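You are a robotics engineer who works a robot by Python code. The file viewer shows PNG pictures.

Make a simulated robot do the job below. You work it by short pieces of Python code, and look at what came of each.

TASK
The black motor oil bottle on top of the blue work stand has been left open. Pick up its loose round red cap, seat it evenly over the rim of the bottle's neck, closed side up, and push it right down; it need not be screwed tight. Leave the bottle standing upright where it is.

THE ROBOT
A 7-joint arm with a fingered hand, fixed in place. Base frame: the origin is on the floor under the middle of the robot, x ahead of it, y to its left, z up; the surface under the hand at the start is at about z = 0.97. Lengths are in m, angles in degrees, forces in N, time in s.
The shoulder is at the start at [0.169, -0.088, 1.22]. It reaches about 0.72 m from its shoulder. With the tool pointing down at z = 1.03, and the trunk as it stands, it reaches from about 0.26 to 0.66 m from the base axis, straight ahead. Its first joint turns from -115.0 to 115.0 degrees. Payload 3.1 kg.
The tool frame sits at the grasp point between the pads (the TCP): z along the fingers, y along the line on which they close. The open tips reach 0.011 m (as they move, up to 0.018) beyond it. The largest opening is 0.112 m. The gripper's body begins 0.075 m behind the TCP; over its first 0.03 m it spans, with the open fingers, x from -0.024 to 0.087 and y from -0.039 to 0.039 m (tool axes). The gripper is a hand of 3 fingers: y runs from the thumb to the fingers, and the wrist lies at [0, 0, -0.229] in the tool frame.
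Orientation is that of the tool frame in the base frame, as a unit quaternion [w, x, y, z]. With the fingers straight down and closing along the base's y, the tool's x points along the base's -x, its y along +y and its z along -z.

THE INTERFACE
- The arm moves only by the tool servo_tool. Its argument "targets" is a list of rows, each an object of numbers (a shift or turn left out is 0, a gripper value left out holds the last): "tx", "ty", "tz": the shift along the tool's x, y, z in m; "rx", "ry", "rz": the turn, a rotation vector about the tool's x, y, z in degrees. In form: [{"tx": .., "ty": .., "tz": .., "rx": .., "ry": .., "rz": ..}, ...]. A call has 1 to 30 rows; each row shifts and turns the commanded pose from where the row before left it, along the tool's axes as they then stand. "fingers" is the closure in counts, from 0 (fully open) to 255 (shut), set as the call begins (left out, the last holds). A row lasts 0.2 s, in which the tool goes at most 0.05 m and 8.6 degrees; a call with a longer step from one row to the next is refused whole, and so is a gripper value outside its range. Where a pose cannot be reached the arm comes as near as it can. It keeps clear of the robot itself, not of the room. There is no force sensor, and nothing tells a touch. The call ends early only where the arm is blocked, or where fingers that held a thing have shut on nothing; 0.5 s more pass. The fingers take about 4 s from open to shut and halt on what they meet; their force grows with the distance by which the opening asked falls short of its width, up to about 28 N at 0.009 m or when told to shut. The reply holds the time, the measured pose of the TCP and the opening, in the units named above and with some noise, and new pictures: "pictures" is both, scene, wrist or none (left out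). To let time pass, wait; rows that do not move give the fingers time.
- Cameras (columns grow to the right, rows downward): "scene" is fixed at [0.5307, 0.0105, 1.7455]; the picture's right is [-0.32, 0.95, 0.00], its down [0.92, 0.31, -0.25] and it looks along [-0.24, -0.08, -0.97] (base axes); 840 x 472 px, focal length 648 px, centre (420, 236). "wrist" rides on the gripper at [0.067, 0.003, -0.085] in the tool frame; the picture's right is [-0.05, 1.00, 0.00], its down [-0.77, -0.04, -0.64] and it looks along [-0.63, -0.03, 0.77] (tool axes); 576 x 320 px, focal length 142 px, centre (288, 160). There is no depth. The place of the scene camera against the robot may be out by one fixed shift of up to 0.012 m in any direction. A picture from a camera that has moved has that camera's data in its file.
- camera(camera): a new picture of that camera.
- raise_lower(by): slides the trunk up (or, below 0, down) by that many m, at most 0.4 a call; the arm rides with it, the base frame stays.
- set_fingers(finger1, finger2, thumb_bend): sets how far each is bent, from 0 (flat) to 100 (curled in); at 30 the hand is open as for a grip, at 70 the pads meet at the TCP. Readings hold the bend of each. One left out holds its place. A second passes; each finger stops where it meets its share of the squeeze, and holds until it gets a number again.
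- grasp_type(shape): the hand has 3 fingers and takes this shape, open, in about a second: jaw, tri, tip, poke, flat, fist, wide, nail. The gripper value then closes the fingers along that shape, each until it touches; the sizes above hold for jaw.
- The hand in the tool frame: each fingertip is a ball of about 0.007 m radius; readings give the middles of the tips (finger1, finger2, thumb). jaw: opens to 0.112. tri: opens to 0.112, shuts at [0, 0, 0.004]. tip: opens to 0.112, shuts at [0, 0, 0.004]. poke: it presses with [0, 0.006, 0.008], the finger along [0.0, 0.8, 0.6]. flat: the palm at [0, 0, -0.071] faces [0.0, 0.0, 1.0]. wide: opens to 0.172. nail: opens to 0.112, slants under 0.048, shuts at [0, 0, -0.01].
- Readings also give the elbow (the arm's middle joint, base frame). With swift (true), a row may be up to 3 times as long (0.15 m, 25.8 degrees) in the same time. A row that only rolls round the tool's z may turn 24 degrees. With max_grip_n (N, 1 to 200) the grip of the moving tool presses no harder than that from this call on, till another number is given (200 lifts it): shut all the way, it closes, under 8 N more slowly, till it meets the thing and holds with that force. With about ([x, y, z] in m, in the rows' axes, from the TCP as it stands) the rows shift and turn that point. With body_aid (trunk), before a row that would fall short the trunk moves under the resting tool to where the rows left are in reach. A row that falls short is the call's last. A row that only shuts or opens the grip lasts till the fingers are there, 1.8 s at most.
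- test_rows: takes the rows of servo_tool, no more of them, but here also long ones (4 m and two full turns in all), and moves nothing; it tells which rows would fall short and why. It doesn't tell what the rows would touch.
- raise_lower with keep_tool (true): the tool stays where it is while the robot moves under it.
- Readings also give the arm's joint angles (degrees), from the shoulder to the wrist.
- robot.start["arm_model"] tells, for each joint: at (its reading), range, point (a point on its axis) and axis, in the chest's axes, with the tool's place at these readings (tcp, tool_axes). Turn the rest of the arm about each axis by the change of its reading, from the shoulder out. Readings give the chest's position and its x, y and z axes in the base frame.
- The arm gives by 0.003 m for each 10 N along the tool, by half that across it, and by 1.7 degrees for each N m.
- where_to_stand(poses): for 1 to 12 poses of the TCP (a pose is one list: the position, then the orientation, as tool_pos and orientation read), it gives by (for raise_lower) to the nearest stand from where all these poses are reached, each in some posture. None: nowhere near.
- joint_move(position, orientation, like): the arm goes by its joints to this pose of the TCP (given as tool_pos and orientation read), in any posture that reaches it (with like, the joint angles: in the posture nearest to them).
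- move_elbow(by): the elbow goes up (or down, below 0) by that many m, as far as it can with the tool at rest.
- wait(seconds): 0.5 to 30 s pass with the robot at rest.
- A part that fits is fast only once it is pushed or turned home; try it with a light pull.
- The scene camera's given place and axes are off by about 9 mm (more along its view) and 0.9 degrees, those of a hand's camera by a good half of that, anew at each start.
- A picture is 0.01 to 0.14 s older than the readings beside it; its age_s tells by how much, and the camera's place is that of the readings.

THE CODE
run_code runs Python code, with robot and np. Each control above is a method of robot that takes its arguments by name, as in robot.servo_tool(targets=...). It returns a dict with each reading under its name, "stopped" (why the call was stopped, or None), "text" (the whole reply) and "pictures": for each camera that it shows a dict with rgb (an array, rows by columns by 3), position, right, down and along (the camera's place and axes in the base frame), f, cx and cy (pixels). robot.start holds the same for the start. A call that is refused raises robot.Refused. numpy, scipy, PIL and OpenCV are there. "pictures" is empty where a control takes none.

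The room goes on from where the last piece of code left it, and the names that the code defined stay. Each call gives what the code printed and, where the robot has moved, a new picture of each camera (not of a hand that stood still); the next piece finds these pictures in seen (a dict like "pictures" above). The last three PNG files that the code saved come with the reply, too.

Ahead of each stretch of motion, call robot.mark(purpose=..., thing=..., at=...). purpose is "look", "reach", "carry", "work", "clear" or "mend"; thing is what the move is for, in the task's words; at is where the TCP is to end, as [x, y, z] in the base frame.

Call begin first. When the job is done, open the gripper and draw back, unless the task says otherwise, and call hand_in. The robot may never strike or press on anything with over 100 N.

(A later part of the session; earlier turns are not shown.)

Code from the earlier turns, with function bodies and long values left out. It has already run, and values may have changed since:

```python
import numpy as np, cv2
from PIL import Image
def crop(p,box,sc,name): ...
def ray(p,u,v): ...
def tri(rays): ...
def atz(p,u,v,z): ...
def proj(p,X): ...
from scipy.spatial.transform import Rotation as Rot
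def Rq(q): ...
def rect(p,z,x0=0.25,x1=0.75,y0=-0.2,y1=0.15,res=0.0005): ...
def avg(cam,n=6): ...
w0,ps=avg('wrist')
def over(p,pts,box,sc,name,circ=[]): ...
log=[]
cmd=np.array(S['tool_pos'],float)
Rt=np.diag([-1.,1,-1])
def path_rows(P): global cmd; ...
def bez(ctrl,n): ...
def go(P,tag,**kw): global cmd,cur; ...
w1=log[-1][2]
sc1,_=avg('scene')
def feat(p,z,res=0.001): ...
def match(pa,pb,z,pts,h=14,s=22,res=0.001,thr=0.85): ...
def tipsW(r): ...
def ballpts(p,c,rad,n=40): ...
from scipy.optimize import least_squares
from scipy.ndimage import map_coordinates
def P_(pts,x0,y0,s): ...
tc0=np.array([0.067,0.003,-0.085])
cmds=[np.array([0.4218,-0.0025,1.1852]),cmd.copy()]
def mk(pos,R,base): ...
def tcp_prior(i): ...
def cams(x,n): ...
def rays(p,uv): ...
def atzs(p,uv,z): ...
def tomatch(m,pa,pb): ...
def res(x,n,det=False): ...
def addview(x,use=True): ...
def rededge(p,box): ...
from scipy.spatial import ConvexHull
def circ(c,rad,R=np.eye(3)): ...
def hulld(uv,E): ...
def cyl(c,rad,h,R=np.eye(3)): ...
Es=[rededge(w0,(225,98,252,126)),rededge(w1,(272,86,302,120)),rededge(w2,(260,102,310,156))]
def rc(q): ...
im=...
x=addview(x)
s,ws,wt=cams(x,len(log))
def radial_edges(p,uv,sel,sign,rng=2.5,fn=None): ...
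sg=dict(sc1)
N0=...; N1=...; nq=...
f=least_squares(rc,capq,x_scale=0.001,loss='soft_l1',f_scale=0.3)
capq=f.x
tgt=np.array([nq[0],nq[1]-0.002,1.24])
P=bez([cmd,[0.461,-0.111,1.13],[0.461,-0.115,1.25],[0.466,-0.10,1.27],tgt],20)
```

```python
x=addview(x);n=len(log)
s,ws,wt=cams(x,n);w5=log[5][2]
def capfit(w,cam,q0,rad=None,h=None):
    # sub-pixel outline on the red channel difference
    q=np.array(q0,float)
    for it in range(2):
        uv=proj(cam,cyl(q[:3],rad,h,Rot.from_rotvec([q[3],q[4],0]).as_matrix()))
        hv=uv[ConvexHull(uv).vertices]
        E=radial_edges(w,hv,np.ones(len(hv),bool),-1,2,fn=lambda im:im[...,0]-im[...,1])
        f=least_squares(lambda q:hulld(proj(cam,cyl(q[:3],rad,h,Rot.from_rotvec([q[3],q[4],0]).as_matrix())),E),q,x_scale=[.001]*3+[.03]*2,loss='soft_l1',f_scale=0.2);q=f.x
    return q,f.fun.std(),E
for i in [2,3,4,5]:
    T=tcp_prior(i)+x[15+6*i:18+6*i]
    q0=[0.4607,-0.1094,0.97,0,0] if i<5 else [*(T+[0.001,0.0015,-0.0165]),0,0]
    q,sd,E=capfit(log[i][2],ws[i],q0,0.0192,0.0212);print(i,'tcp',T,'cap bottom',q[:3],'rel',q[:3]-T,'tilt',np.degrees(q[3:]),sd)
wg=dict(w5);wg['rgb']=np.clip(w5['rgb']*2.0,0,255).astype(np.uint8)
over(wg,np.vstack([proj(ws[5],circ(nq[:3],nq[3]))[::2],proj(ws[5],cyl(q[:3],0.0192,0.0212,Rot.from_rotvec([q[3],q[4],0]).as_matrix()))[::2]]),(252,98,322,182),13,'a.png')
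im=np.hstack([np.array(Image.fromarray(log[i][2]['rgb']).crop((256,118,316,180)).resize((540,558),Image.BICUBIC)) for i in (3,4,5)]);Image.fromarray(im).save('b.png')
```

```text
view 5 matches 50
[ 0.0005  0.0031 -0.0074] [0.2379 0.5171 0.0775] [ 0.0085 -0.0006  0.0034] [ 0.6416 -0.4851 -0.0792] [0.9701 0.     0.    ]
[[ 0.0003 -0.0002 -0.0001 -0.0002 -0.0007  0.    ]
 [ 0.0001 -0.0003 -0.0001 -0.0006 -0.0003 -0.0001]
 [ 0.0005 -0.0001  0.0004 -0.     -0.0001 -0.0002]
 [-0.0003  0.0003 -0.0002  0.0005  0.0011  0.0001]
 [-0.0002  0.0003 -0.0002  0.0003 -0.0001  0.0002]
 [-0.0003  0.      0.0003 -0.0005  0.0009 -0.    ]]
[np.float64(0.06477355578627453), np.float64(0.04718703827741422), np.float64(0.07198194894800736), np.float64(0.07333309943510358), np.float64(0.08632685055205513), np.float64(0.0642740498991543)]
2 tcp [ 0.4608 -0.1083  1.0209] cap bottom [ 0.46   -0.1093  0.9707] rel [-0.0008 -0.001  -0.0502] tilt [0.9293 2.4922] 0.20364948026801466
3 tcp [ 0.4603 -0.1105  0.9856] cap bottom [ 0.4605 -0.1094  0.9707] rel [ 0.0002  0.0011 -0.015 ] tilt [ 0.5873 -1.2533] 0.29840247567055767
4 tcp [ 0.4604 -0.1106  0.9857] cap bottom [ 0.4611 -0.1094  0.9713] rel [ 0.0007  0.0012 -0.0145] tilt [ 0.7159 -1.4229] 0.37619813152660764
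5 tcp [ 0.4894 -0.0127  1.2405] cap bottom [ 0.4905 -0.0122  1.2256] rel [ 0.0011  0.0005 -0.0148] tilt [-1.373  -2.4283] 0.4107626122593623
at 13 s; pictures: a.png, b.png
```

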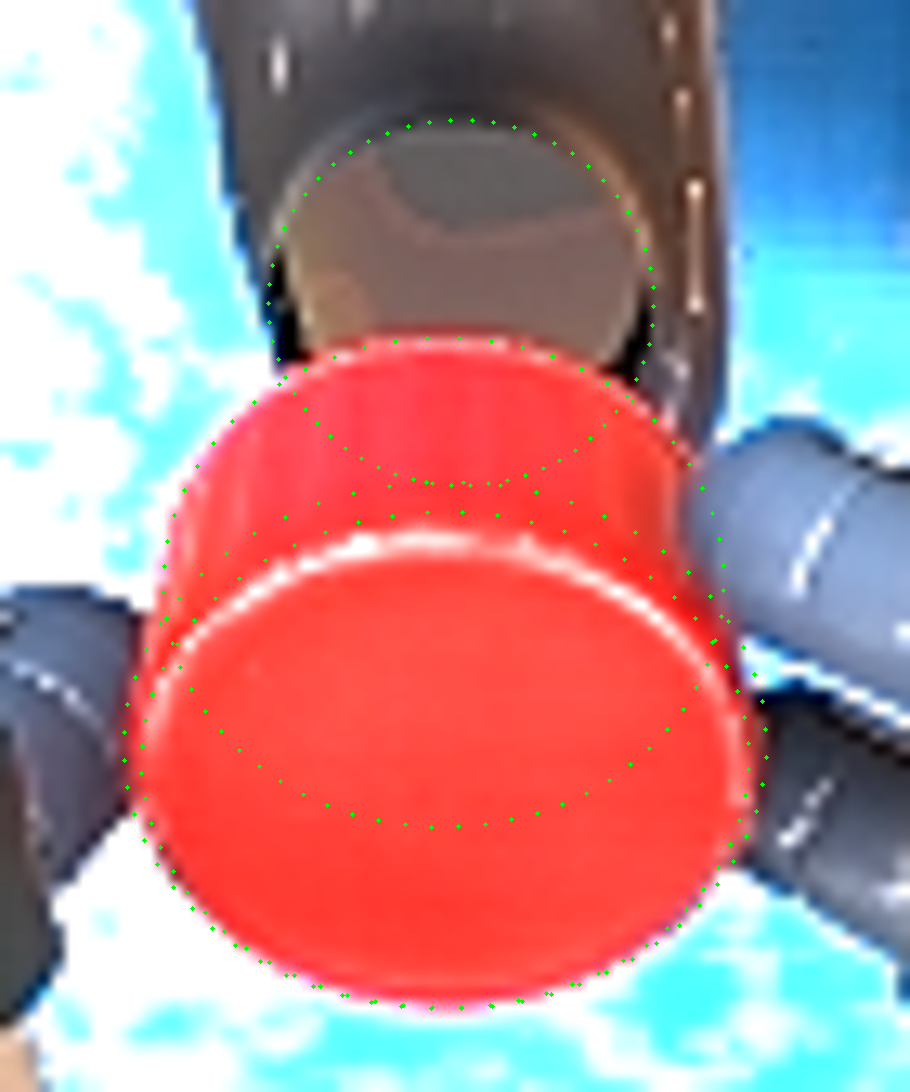

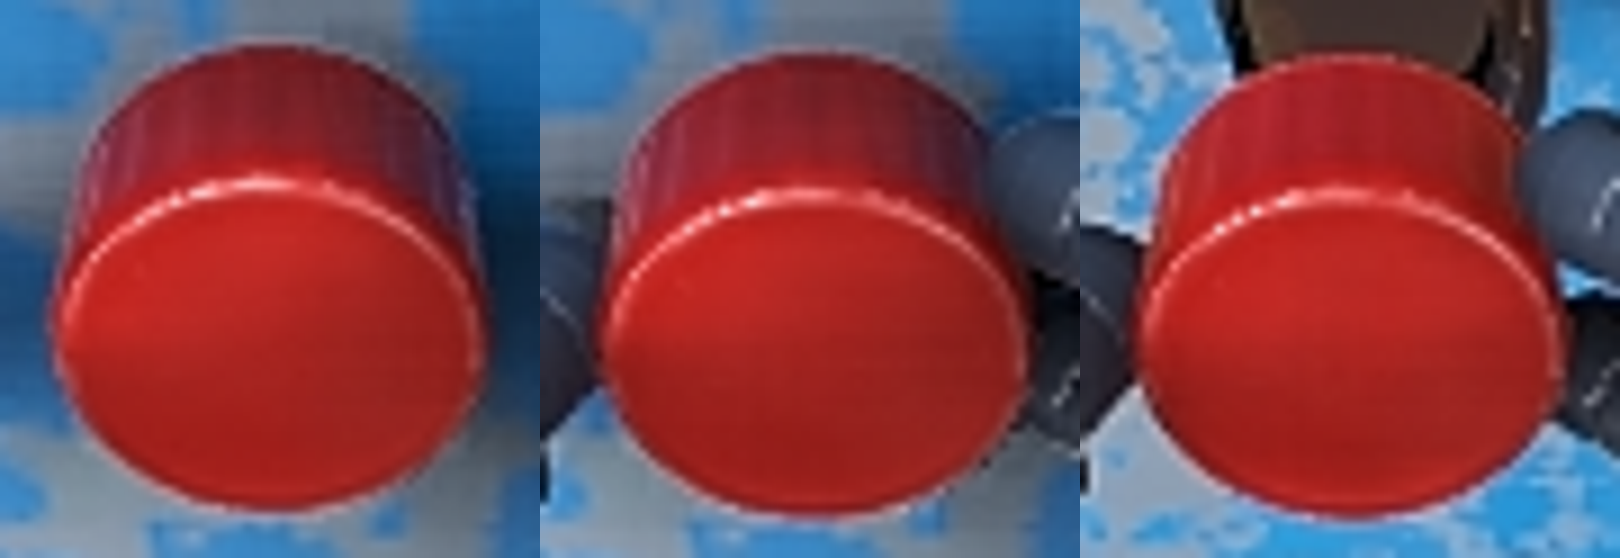

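```python
xy=cmd[:2]+[-0.0009,0.0004]
robot.mark(purpose='carry',thing='red cap',at=[float(xy[0]),float(xy[1]),1.188])
P=[[*(cmd[:2]+(xy-cmd[:2])*min(1,(k+1)/3)),z] for k,z in enumerate([1.236,1.227,1.216,1.207,1.200,1.196,1.193,1.190,1.188])]
r=go(P,'engage');cmds.append(cmd.copy())
def status(name='a.png'):
    global x,s,ws,wt
    x=addview(x);n=len(log);s,ws,wt=cams(x,n);i=n-1
    T=tcp_prior(i)+x[15+6*i:18+6*i]
    q,sd,E=capfit(log[i][2],ws[i],[*(T+[0.001,0.001,-0.015]),0,0],0.0192,0.0212);print(i,'tcp',T,'cap bottom',q[:3],'rel',q[:3]-T,'tilt',np.degrees(q[3:]),sd)
    im=np.hstack([np.array(Image.fromarray(log[j][2]['rgb']).crop((240,85,335,185)).resize((760,800),Image.BICUBIC)) for j in (i-1,i)])
    Image.fromarray((255*(im/255.)**0.75).astype(np.uint8)).save(name)
status()
```

```text
t: 15.5
tool_pos: [0.4872, -0.0135, 1.1916]
orientation: [0.001, 0.0, 1.0, -0.001]
opening: 0.0324
shape: jaw
bend: [60.0, 59.0, 58.0]
fingertips: [[0.01, 0.0221, 0.0035], [-0.0099, 0.0233, 0.0041], [-0.0007, -0.023, 0.0032]]
joint angles: [35.7, -48.0, 15.0, 92.8, 0.0, 72.1, -77.7]
elbow: [0.2659, -0.0628, 1.4582]
joints allow a turn about the tool's z of: [260.0, -90.0]
trunk travel left (down, up): [-0.817, 0.173]
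chest position: [0.0001, 0.0012, 1.2393]
chest axes: [[1.0, 0.0, -0.0004], [0.0, 1.0, -0.0004], [0.0004, 0.0004, 1.0]]
cmd [ 0.4887 -0.013   1.188 ]
view 6 matches 40
[ 0.0005  0.0031 -0.0074] [0.2441 0.5187 0.0801] [ 0.0091 -0.0015  0.0024] [ 0.6901 -0.4216 -0.089 ] [0.9703 0.     0.    ]
[[ 0.0003 -0.0003 -0.0003 -0.0003 -0.0005  0.    ]
 [ 0.0001 -0.0003 -0.0003 -0.0007 -0.     -0.0001]
 [ 0.0004 -0.0001  0.0004 -0.      0.     -0.0002]
 [-0.0004  0.0003 -0.0002  0.0006  0.0011  0.0001]
 [-0.0002  0.0002 -0.0002  0.0004 -0.      0.0002]
 [-0.0003 -0.      0.     -0.0006  0.0012 -0.0001]
 [ 0.0001  0.0003  0.0006  0.0001 -0.001   0.    ]]
[np.float64(0.06574222723219236), np.float64(0.051654942415183314), np.float64(0.06867143768327821), np.float64(0.07466357338267926), np.float64(0.08687096927864957), np.float64(0.061899173102865745), np.float64(0.06794794521071879)]
6 tcp [ 0.4882 -0.0125  1.1911] cap bottom [ 0.4895 -0.0118  1.1776] rel [ 0.0013  0.0007 -0.0134] tilt [-0.528  -2.7011] 0.34418043105724827
at 16 s; pictures: scene, wrist, a.png
```

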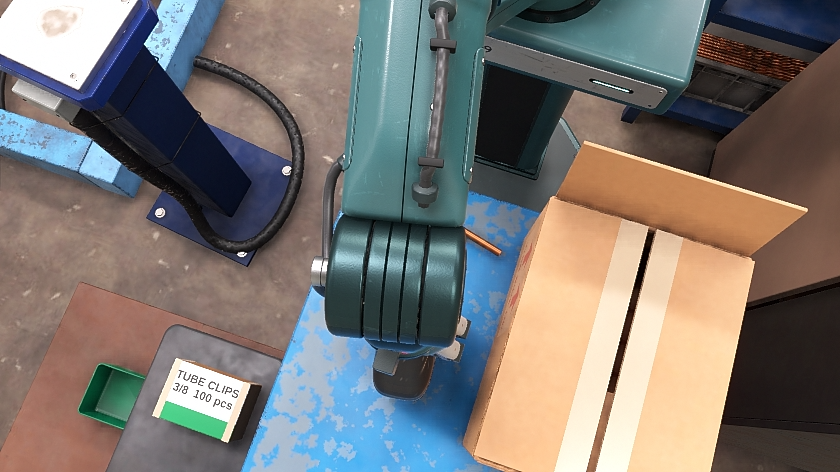

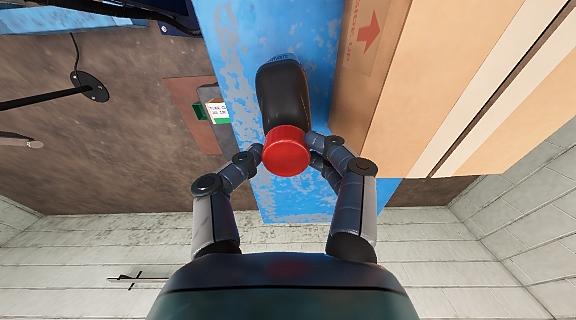

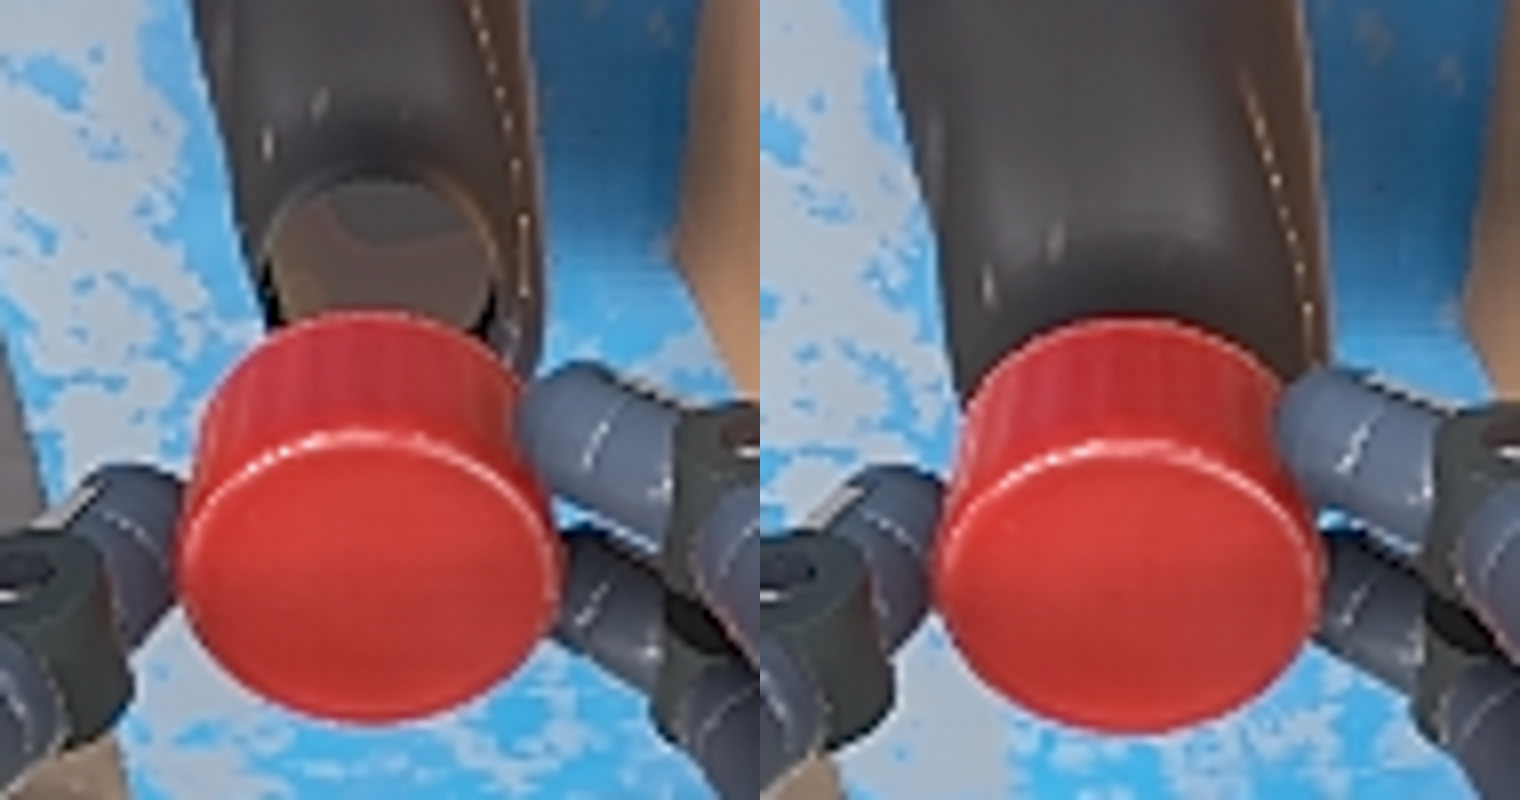

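```python
robot.mark(purpose='work',thing='red cap',at=[0.4895,-0.013,1.182])
P=[cmd+np.array([0.0008,0,-0.006])*k/4 for k in range(1,5)]
r=go(P,'press1',max_grip_n=28);cmds.append(cmd.copy())
status()
```

```text
t: 16.5
tool_pos: [0.4872, -0.0133, 1.1905]
orientation: [0.002, 0.0, 1.0, 0.001]
opening: 0.0324
shape: jaw
bend: [60.0, 59.0, 58.0]
fingertips: [[0.0097, 0.0222, 0.003], [-0.0099, 0.0233, 0.0041], [0.0003, -0.0219, 0.003]]
joint angles: [35.8, -48.0, 15.2, 92.9, 0.1, 71.5, -77.9]
elbow: [0.2659, -0.0628, 1.4582]
joints allow a turn about the tool's z of: [260.0, -90.0]
trunk travel left (down, up): [-0.817, 0.173]
chest position: [-0.0012, 0.0007, 1.2397]
chest axes: [[1.0, 0.0, 0.0007], [0.0, 1.0, -0.0004], [-0.0007, 0.0004, 1.0]]
cmd [ 0.4895 -0.013   1.182 ]
view 7 matches 39
[ 0.0004  0.0032 -0.0074] [0.2791 0.5275 0.045 ] [ 0.0098 -0.0022  0.0006] [ 0.725  -0.3296 -0.0577] [ 0.9705  0.0001 -0.    ]
[[ 0.0004 -0.0005 -0.0007 -0.0002 -0.     -0.    ]
 [ 0.0001 -0.0003 -0.0006 -0.0007  0.0003  0.    ]
 [ 0.0003 -0.0001  0.0003  0.0002  0.0002 -0.0002]
 [-0.0004  0.0003 -0.0002  0.0009  0.0012  0.0001]
 [-0.0003  0.0002 -0.0002  0.0007  0.0001  0.0002]
 [-0.0004 -0.0001 -0.0004 -0.0005  0.0018 -0.0002]
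 [-0.      0.0002  0.0002  0.0002 -0.0004 -0.    ]
 [ 0.0002  0.0003  0.0016 -0.0011 -0.0022  0.0001]]
[np.float64(0.06928587751093573), np.float64(0.05207715437654059), np.float64(0.06812441395541668), np.float64(0.07440245637536691), np.float64(0.08788982137134838), np.float64(0.07564209221299478), np.float64(0.07708452630853913), np.float64(0.11470875715835405)]
7 tcp [ 0.4885 -0.0124  1.1889] cap bottom [ 0.4903 -0.0117  1.1765] rel [ 0.0018  0.0007 -0.0124] tilt [-3.2837 -5.6319] 0.39776615570844387
at 16 s; pictures: scene, wrist, a.png
```

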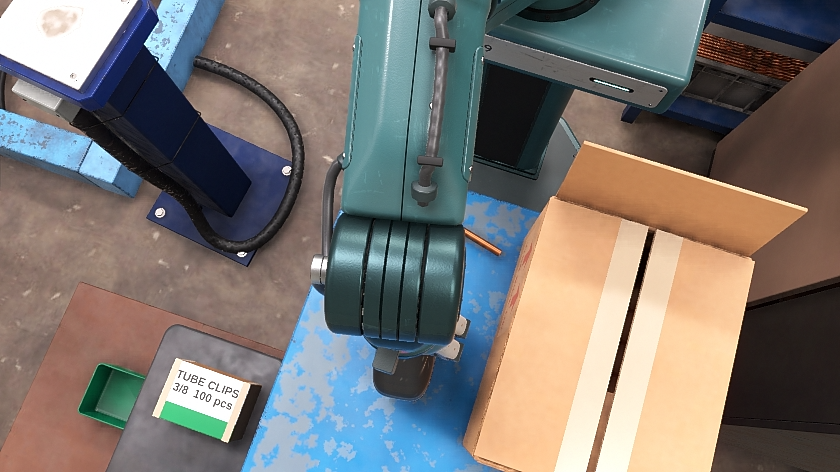

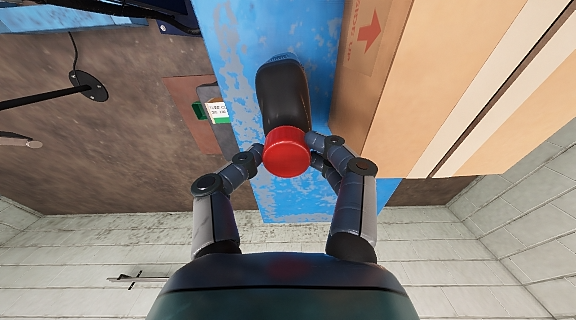

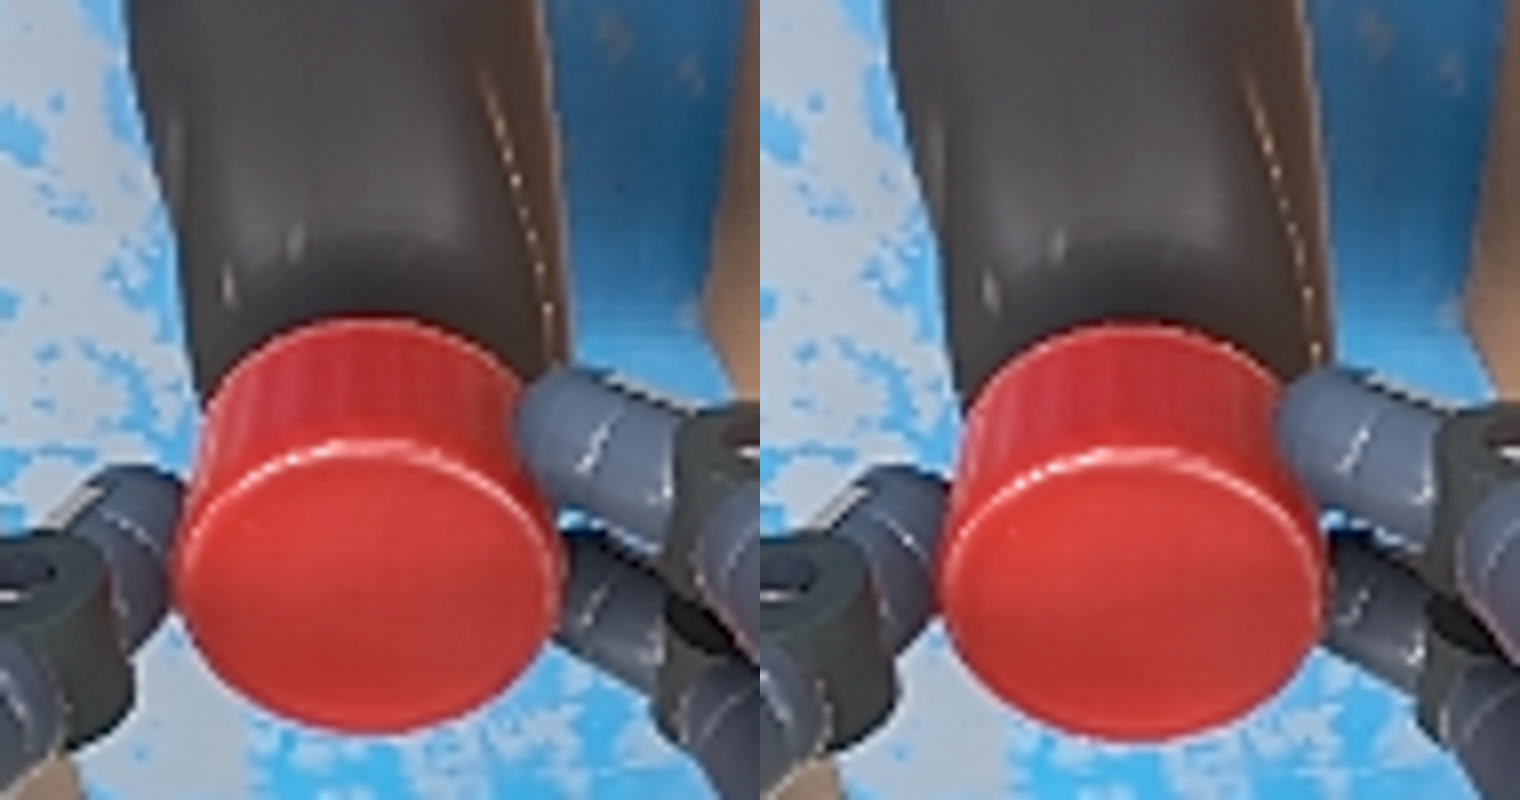

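```python
for i in (6,7): cmds[i]=np.array(log[i][1]['tool_pos'])
x=addview(x);n=len(log);s,ws,wt=cams(x,n)
for i in range(n): print(i,log[i][0],tcp_prior(i)+x[15+6*i:18+6*i],log[i][1]['tool_pos'],log[i][2]['position']-Rt@tc0)
f=least_squares(lambda q:np.concatenate([hulld(proj(ws[0],circ(q[:3],q[3])),N0),hulld(proj(ws[1],circ(q[:3],q[3])),N1)]),nq,x_scale=0.001,loss='soft_l1',f_scale=0.2);nq=f.x;print(nq,f.fun.std())
def gam(w,g=0.5):
    d=dict(w);d['rgb']=(255*(w['rgb']/255.)**g).astype(np.uint8);return d
rings=lambda cam:np.vstack([proj(cam,circ(nq[:3]-[0,0,d],nq[3]))[::2] for d in (0,0.01,0.02)])
over(gam(w1),rings(ws[1]),(375,165,430,220),18,'a.png')
over(gam(w0,0.4),rings(ws[0]),(252,160,312,215),18,'b.png')
over(gam(w5,0.6),rings(ws[5])[:60],(262,95,314,135),22,'c.png')
```

```text
[ 0.0005  0.0029 -0.0074] [ 0.2144  0.4856 -0.0261] [ 0.0091 -0.0025  0.0027] [ 0.7741 -0.4017  0.015 ] [ 0.9704  0.0001 -0.    ]
[[ 0.0001 -0.0004 -0.0002 -0.0007  0.0001  0.0001]
 [-0.0001 -0.0004 -0.0002 -0.0009  0.0003 -0.0001]
 [ 0.0003 -0.0001  0.0005 -0.      0.0004 -0.0001]
 [-0.0004  0.0003 -0.0001  0.0005  0.0015  0.0003]
 [-0.0003  0.0002 -0.0001  0.0004  0.0003  0.0004]
 [-0.0005 -0.0001  0.0002 -0.0008  0.002  -0.    ]
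 [ 0.0002  0.0003 -0.0001  0.0009 -0.0009 -0.    ]
 [ 0.0006  0.0003  0.0002  0.0003 -0.0028 -0.0004]]
[np.float64(0.06739958063573681), np.float64(0.048507579111060295), np.float64(0.07156701683973665), np.float64(0.07210196572990668), np.float64(0.08572181487745922), np.float64(0.06415691497564069), np.float64(0.08391299785560591), np.float64(0.06585303558988187)]
0 start [ 0.4223 -0.0025  1.1851] [0.4217, -0.003, 1.1852] [ 0.4236 -0.0004  1.1858]
1 a1 [ 0.4448 -0.1086  1.1607] [0.445, -0.1082, 1.1611] [ 0.4446 -0.1071  1.1618]
2 a2 [ 0.4607 -0.1084  1.021 ] [0.4602, -0.1081, 1.0203] [ 0.4596 -0.1073  1.0215]
3 a3 [ 0.4602 -0.1105  0.9857] [0.4597, -0.1109, 0.9866] [ 0.4613 -0.1107  0.9853]
4 grip [ 0.4603 -0.1106  0.9858] [0.4597, -0.1109, 0.9867] [ 0.4612 -0.1107  0.9854]
5 above [ 0.4892 -0.0128  1.2403] [0.4893, -0.0121, 1.2399] [ 0.4903 -0.0127  1.2409]
6 engage [ 0.4877 -0.0127  1.1917] [0.4872, -0.0135, 1.1916] [ 0.4885 -0.0116  1.1923]
7 press1 [ 0.4881 -0.0125  1.1906] [0.4872, -0.0133, 1.1905] [ 0.4882 -0.0114  1.1903]
[ 0.4893 -0.0116  1.1802  0.0168] 0.24706884858243056
at 16 s; pictures: a.png, b.png, c.png
```

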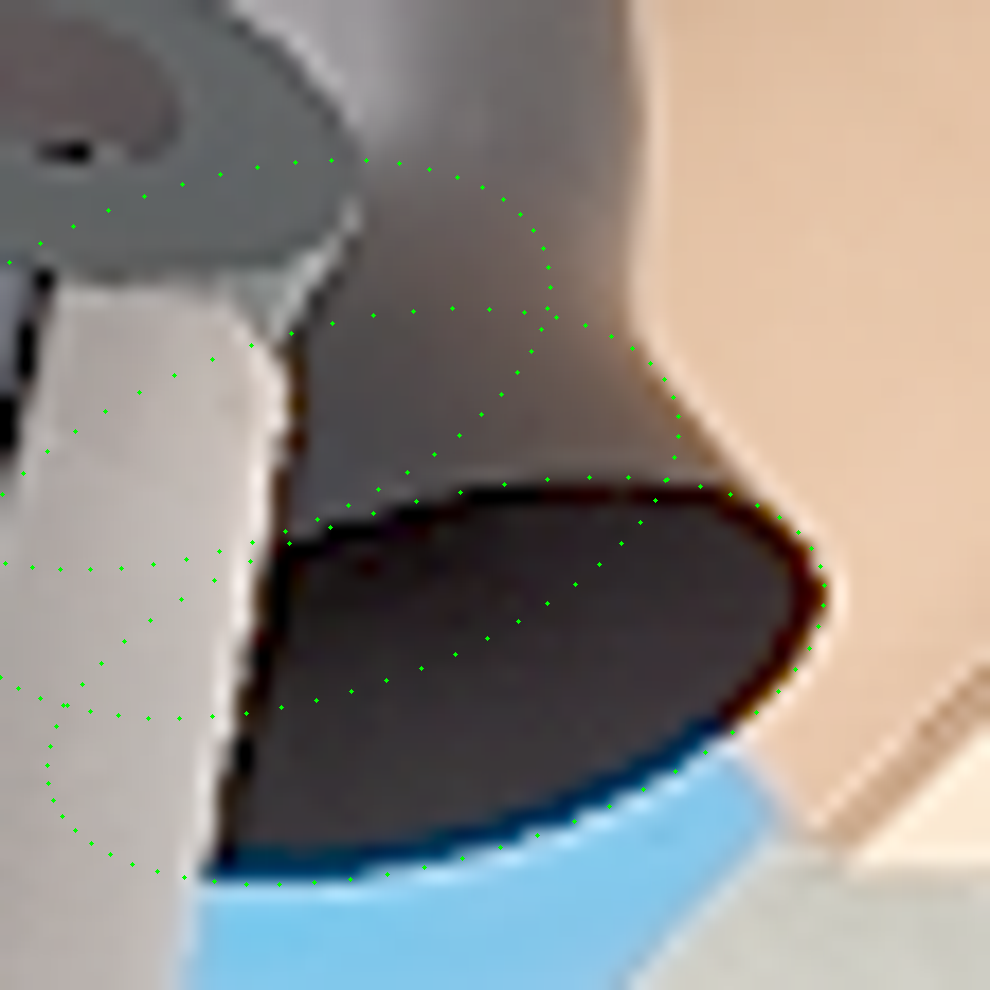

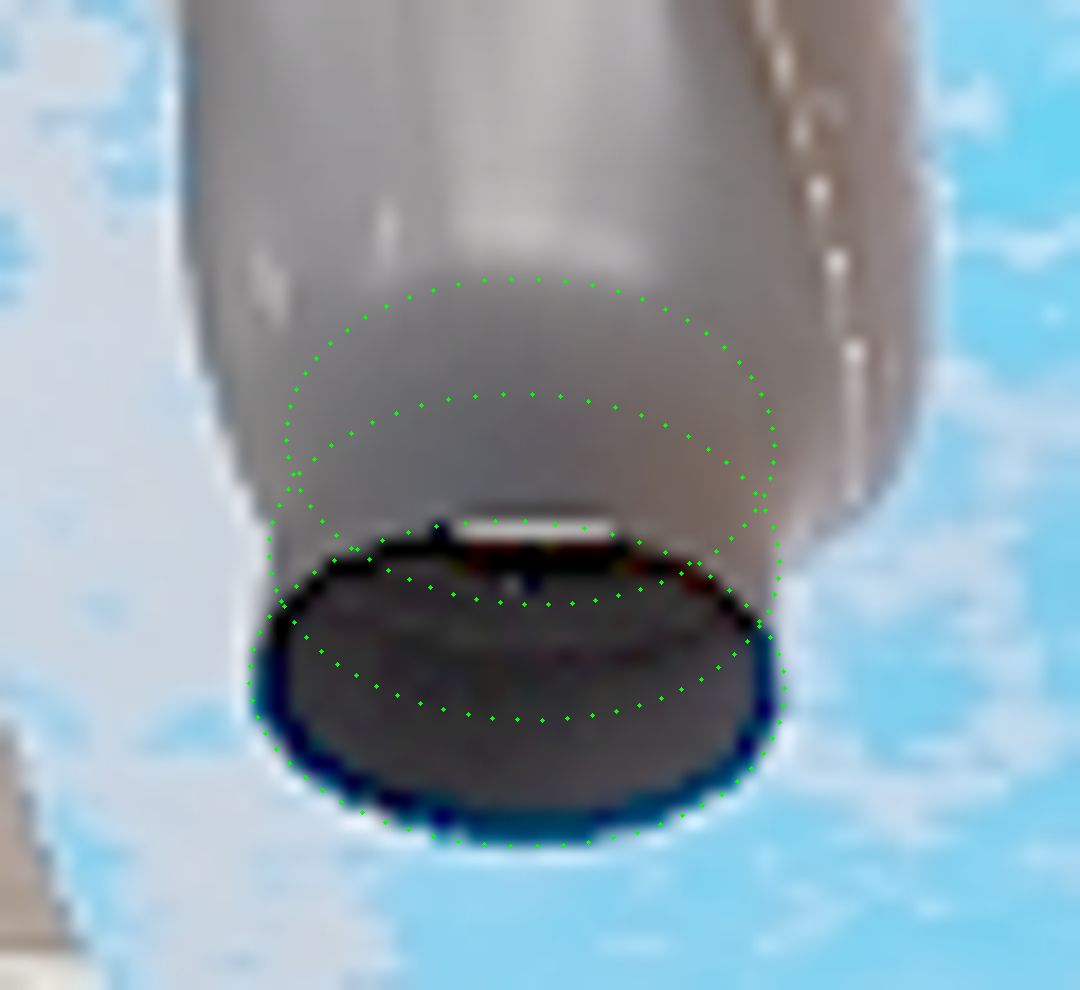

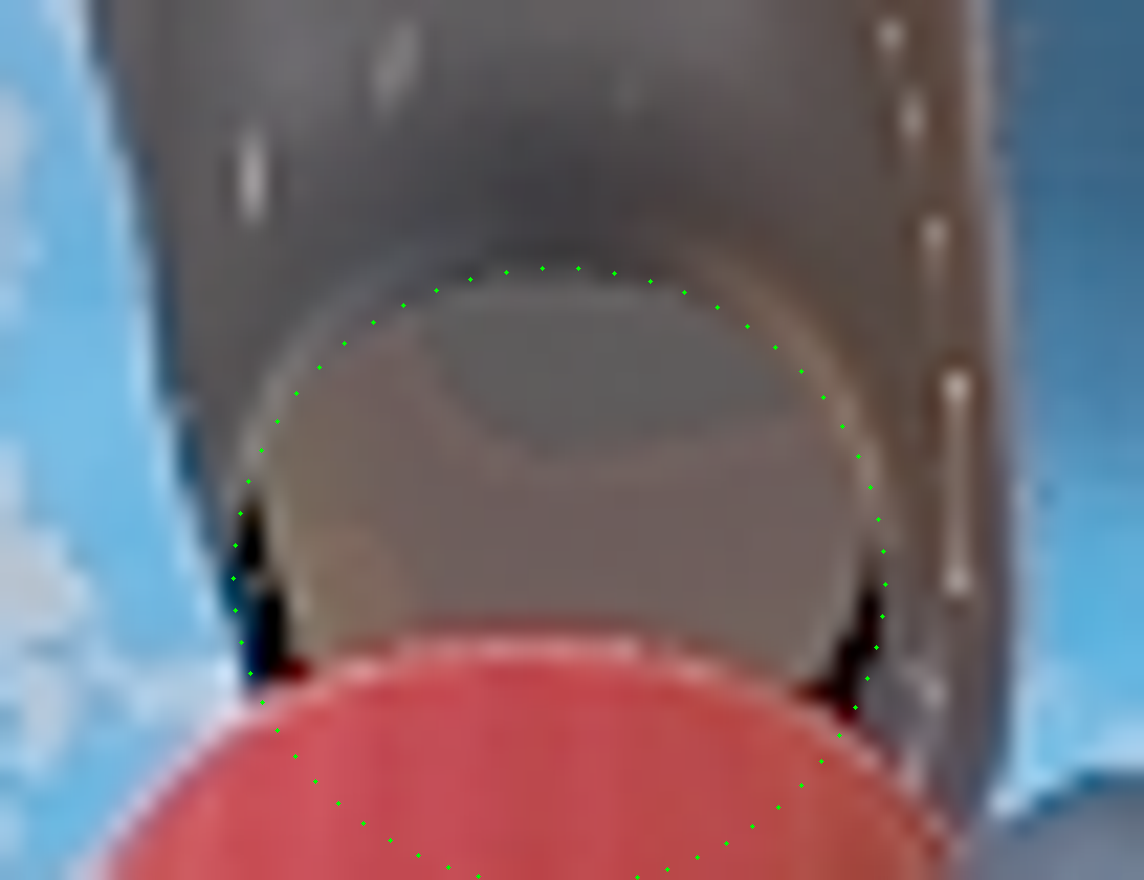

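```python
def ridge(w,uv,rng=2.0):
    g=w['rgb'].astype(float)@[0.3,0.59,0.11];c=uv.mean(0)
    T=np.roll(uv,-1,0)-np.roll(uv,1,0);N=np.stack([T[:,1],-T[:,0]],1);N/=np.linalg.norm(N,axis=1)[:,None]
    ts=np.arange(-rng,rng+.01,0.05);out=[]
    for q,nn in zip(uv,N):
        if q[1]>c[1]-4: continue
        L=q+ts[:,None]*nn;v=map_coordinates(g,[L[:,1]-.5,L[:,0]-.5],order=3);k=v.argmax()
        if 0<k<len(ts)-1: out.append(L[k])
    return np.array(out)
def capobs(w,cam,q,g):
    R=Rot.from_rotvec([q[3],q[4],0]).as_matrix()
    uv=proj(cam,cyl(q[:3],g[0],g[1],R));hv=uv[ConvexHull(uv).vertices]
    E=radial_edges(w,hv,np.ones(len(hv),bool),-1,2,fn=lambda im:im[...,0]-im[...,1])
    E=E[~((E[:,0]>302)&(E[:,1]<146))]
    H=ridge(w,proj(cam,circ(q[:3]+R[:,2]*(g[1]-0.0003),g[2],R)))
    return E,H
def capres(cam,q,g,E,H):
    R=Rot.from_rotvec([q[3],q[4],0]).as_matrix()
    return np.concatenate([hulld(proj(cam,cyl(q[:3],g[0],g[1],R)),E),hulld(proj(cam,circ(q[:3]+R[:,2]*(g[1]-0.0003),g[2],R)),H)])
g=np.array([0.0192,0.0212,0.018]);q=np.array([0.4607,-0.1094,x[12],0,0])
ob={i:capobs(log[i][2],ws[i],q,g) for i in (2,3)}
f=least_squares(lambda v:np.concatenate([capres(ws[i],np.array([v[0],v[1],x[12],0,0]),v[2:],*ob[i]) for i in (2,3)]),[*q[:2],*g],x_scale=0.001,loss='soft_l1',f_scale=0.2);print(f.x,f.fun.std());G=f.x[2:]
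def cappose(i,q0=None):
    T=tcp_prior(i)+x[15+6*i:18+6*i]
    q=np.array([*(T+[0.001,0.001,-0.014]),0,0]) if q0 is None else np.array(q0,float)
    for it in range(3):
        o=capobs(log[i][2],ws[i],q,G)
        f=least_squares(lambda v:capres(ws[i],v,G,*o),q,x_scale=[.001]*3+[.03]*2,loss='soft_l1',f_scale=0.2);q=f.x
    print(i,log[i][0],'tcp',T,'bottom',q[:3],'rel',q[:3]-T,'tilt',np.degrees(q[3:]).round(1),round(f.fun.std(),2));return q
for i in range(3,8): q=cappose(i)
def shift(a,b,box):
    A=cv2.GaussianBlur(a['rgb'].astype(np.float32).mean(2),(0,0),0.7);B=cv2.GaussianBlur(b['rgb'].astype(np.float32).mean(2),(0,0),0.7)
    v,u=np.mgrid[box[1]:box[3],box[0]:box[2]].astype(float);uc,vc=u.mean(),v.mean();T=A[box[1]:box[3],box[0]:box[2]].ravel()
    f=least_squares(lambda p:map_coordinates(B.astype(float),[(v+p[1]+p[2]*(v-vc)).ravel(),(u+p[0]+p[2]*(u-uc)).ravel()],order=3)*(1+p[3])+p[4]-T,np.zeros(5),x_scale=[1,1,.02,.1,10],loss='soft_l1',f_scale=4)
    return f.x[:3]
print('bottle',shift(log[6][2],log[7][2],(254,54,308,118)),'table',shift(log[6][2],log[7][2],(232,85,254,130)))
```

```text
[ 0.46   -0.1097  0.0189  0.0223  0.0173] 0.24858360060906887
3 a3 tcp [ 0.4602 -0.1105  0.9857] bottom [ 0.4602 -0.1097  0.9702] rel [ 0.      0.0008 -0.0155] tilt [ 0.2 -0.2] 0.21
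4 grip tcp [ 0.4603 -0.1106  0.9858] bottom [ 0.4608 -0.1097  0.9708] rel [ 0.0005  0.0009 -0.0151] tilt [-0.8  0.1] 0.26
5 above tcp [ 0.4892 -0.0128  1.2403] bottom [ 0.4898 -0.0122  1.2251] rel [ 0.0007  0.0007 -0.0152] tilt [-0.2 -0. ] 0.3
6 engage tcp [ 0.4877 -0.0127  1.1917] bottom [ 0.4886 -0.012   1.1777] rel [ 0.0009  0.0007 -0.0139] tilt [-0.   0.1] 0.28
7 press1 tcp [ 0.4881 -0.0125  1.1906] bottom [ 0.4891 -0.0114  1.1777] rel [ 0.001   0.0011 -0.0129] tilt [0. 0.] 0.31
bottle [0.2062 0.0053 0.0075] table [-0.1751 -0.2053  0.0014]
at 16 s; pictures: none, as the robot has not moved
```

```python
robot.mark(purpose='work',thing='red cap',at=[0.4887,-0.013,1.1945])
r=go(bez([cmd,[0.4887,-0.013,1.1945]],5),'pull');cmds.append(np.array(r['tool_pos']))
status();q=cappose(len(log)-1)
print('bottle',shift(log[6][2],log[8][2],(254,54,308,118)),'table',shift(log[6][2],log[8][2],(232,85,254,130)))
```

```text
t: 17.9
tool_pos: [0.4865, -0.0123, 1.197]
orientation: [-0.001, 0.0, 1.0, 0.0]
opening: 0.0322
shape: jaw
bend: [59.0, 58.0, 59.0]
fingertips: [[0.0108, 0.022, 0.0036], [-0.0099, 0.0233, 0.0041], [0.0003, -0.0219, 0.003]]
joint angles: [35.5, -47.8, 14.5, 92.3, 0.0, 73.1, -77.8]
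elbow: [0.2643, -0.0629, 1.4591]
joints allow a turn about the tool's z of: [260.0, -90.0]
trunk travel left (down, up): [-0.817, 0.173]
chest position: [0.0015, 0.0014, 1.2401]
chest axes: [[1.0, 0.0, -0.0013], [0.0, 1.0, -0.0004], [0.0013, 0.0004, 1.0]]
cmd [ 0.4887 -0.013   1.1945]
view 8 matches 39
[ 0.0005  0.0028 -0.0074] [ 0.218   0.4803 -0.0722] [ 0.009  -0.0029  0.0033] [ 0.8123 -0.4092  0.063 ] [ 0.9703  0.0001 -0.0001]
[[-0.     -0.0003 -0.0001 -0.0007  0.0002  0.0001]
 [-0.0001 -0.0004 -0.0001 -0.0008  0.0003 -0.    ]
 [ 0.0003 -0.0001  0.0005  0.      0.0004 -0.    ]
 [-0.0004  0.0003 -0.0001  0.0006  0.0016  0.0003]
 [-0.0003  0.0002 -0.0001  0.0004  0.0004  0.0004]
 [-0.0005  0.      0.0003 -0.0006  0.0021  0.0001]
 [ 0.0002  0.0004 -0.      0.001  -0.0008  0.0001]
 [ 0.0006  0.0003  0.0003  0.0004 -0.0027 -0.0003]
 [ 0.0003 -0.0003 -0.0006 -0.0009 -0.0007 -0.0004]]
[np.float64(0.06384301923029057), np.float64(0.04612452929801947), np.float64(0.07173509533356537), np.float64(0.07359053427512663), np.float64(0.08707551146528658), np.float64(0.0641431447942793), np.float64(0.0806898059921366), np.float64(0.06722002377305358), np.float64(0.0685854996098243)]
8 tcp [ 0.487  -0.0124  1.1963] cap bottom [ 0.4883 -0.0113  1.1821] rel [ 0.0012  0.0011 -0.0142] tilt [ 0.11   -1.3413] 0.4189795017434712
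8 pull tcp [ 0.487  -0.0124  1.1963] bottom [ 0.488  -0.0115  1.1815] rel [ 0.0009  0.001  -0.0148] tilt [-0.8  0.6] 0.3
bottle [ 0.5055 -0.539  -0.0215] table [ 0.6967 -0.4055 -0.008 ]
at 18 s; pictures: scene, wrist, a.png
```

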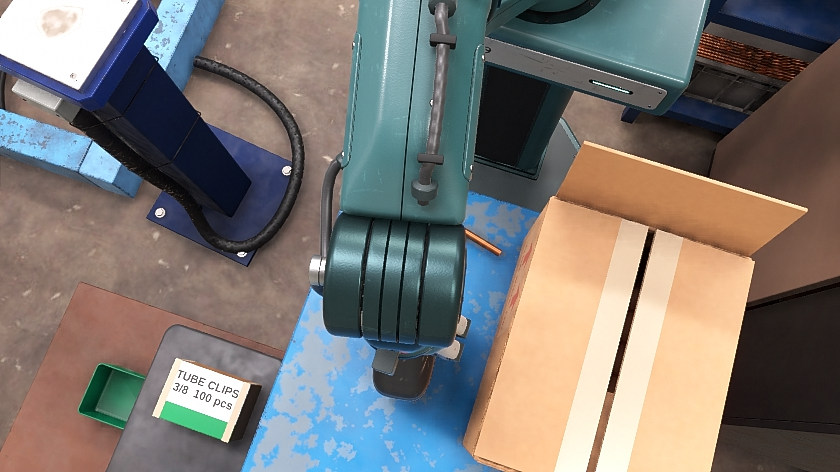

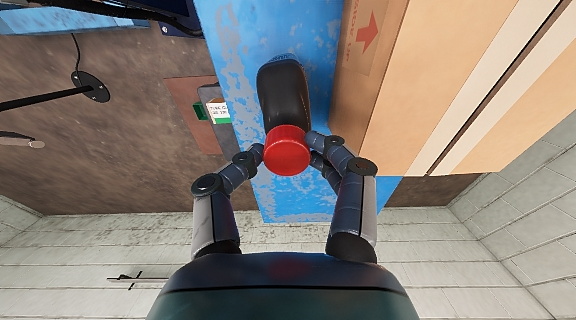

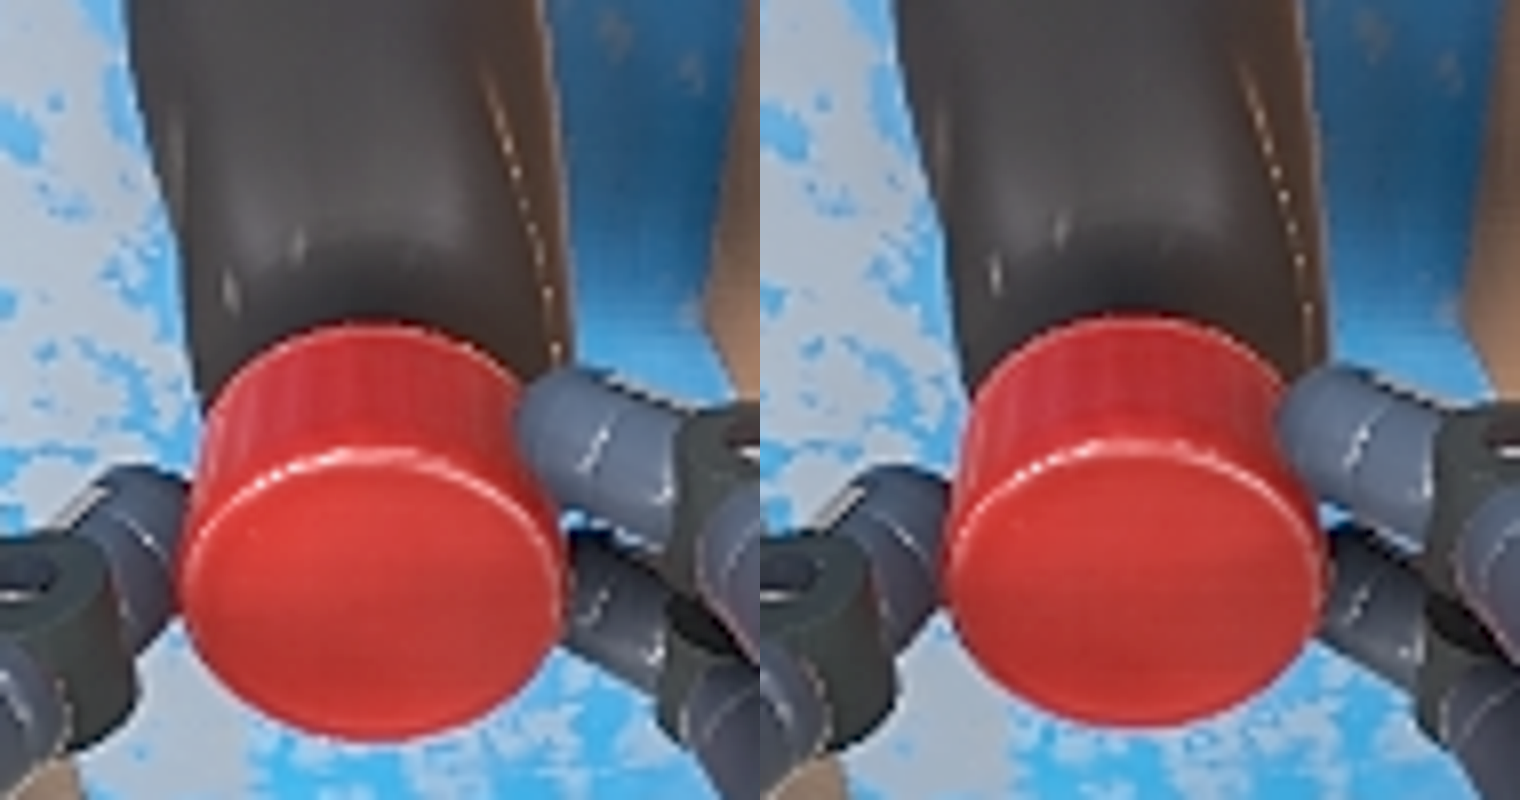

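```python
robot.mark(purpose='mend',thing='red cap',at=[0.4887,-0.0126,1.215])
r=go(bez([cmd,[0.4887,-0.013,1.204],[0.4897,-0.013,1.214]],4),'clear');cmds.append(np.array(r['tool_pos']))
status();i=len(log)-1;q=cappose(i)
f=least_squares(lambda q:np.concatenate([hulld(proj(ws[0],circ(q[:3],q[3])),N0),hulld(proj(ws[1],circ(q[:3],q[3])),N1)]),nq,x_scale=0.001,loss='soft_l1',f_scale=0.2);nq=f.x;print(nq,f.fun.std())
over(gam(log[i][2],0.6),rings(ws[i])[:60],(260,100,316,142),20,'c.png')
```

```text
t: 19.0
tool_pos: [0.4885, -0.0141, 1.216]
orientation: [-0.002, 0.0, 1.0, 0.0]
opening: 0.0322
shape: jaw
bend: [59.0, 58.0, 59.0]
fingertips: [[0.0108, 0.022, 0.0036], [-0.0097, 0.0231, 0.0045], [0.0003, -0.0219, 0.003]]
joint angles: [34.4, -46.2, 13.8, 88.5, 0.0, 77.7, -78.2]
elbow: [0.2612, -0.0641, 1.4607]
joints allow a turn about the tool's z of: [270.0, -90.0]
trunk travel left (down, up): [-0.817, 0.173]
chest position: [0.0016, 0.0014, 1.24]
chest axes: [[1.0, 0.0, -0.0013], [0.0, 1.0, -0.0004], [0.0013, 0.0004, 1.0]]
cmd [ 0.4897 -0.013   1.214 ]
view 9 matches 41
[ 0.0005  0.0029 -0.0074] [ 0.2113  0.4864 -0.0314] [ 0.0094 -0.0035  0.0035] [ 0.8591 -0.3967  0.0163] [ 0.9702  0.0001 -0.    ]
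[[ 0.     -0.0003 -0.0001 -0.0007 -0.      0.0001]
 [-0.0001 -0.0005 -0.     -0.0008  0.0002 -0.0001]
 [ 0.0003 -0.0002  0.0005 -0.      0.0004 -0.    ]
 [-0.0004  0.0003 -0.0001  0.0005  0.0015  0.0003]
 [-0.0003  0.0002 -0.0001  0.0003  0.0003  0.0004]
 [-0.0005 -0.      0.0003 -0.0007  0.0018  0.0001]
 [ 0.0002  0.0004  0.      0.0009 -0.001   0.    ]
 [ 0.0007  0.0003  0.0003  0.0003 -0.003  -0.0003]
 [ 0.0004 -0.0004 -0.0005 -0.001  -0.0009 -0.0004]
 [-0.0004  0.0002 -0.0003  0.0007  0.0015  0.    ]]
[np.float64(0.06637500460050205), np.float64(0.04537361261733963), np.float64(0.07387477600980219), np.float64(0.0710567978940162), np.float64(0.08746781444374108), np.float64(0.06361571878166217), np.float64(0.07842381141044541), np.float64(0.06629373932779714), np.float64(0.06600092625656373), np.float64(0.07093584175085255)]
9 tcp [ 0.4885 -0.0138  1.2156] cap bottom [ 0.4899 -0.0127  1.2012] rel [ 0.0014  0.0011 -0.0144] tilt [-0.4039 -1.7345] 0.46097901660306934
9 clear tcp [ 0.4885 -0.0138  1.2156] bottom [ 0.4895 -0.0128  1.2006] rel [ 0.001   0.001  -0.0149] tilt [-1.2  0.6] 0.32
[ 0.4894 -0.0115  1.1802  0.0168] 0.24739883025684611
at 19 s; pictures: scene, wrist, a.png, c.png
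```

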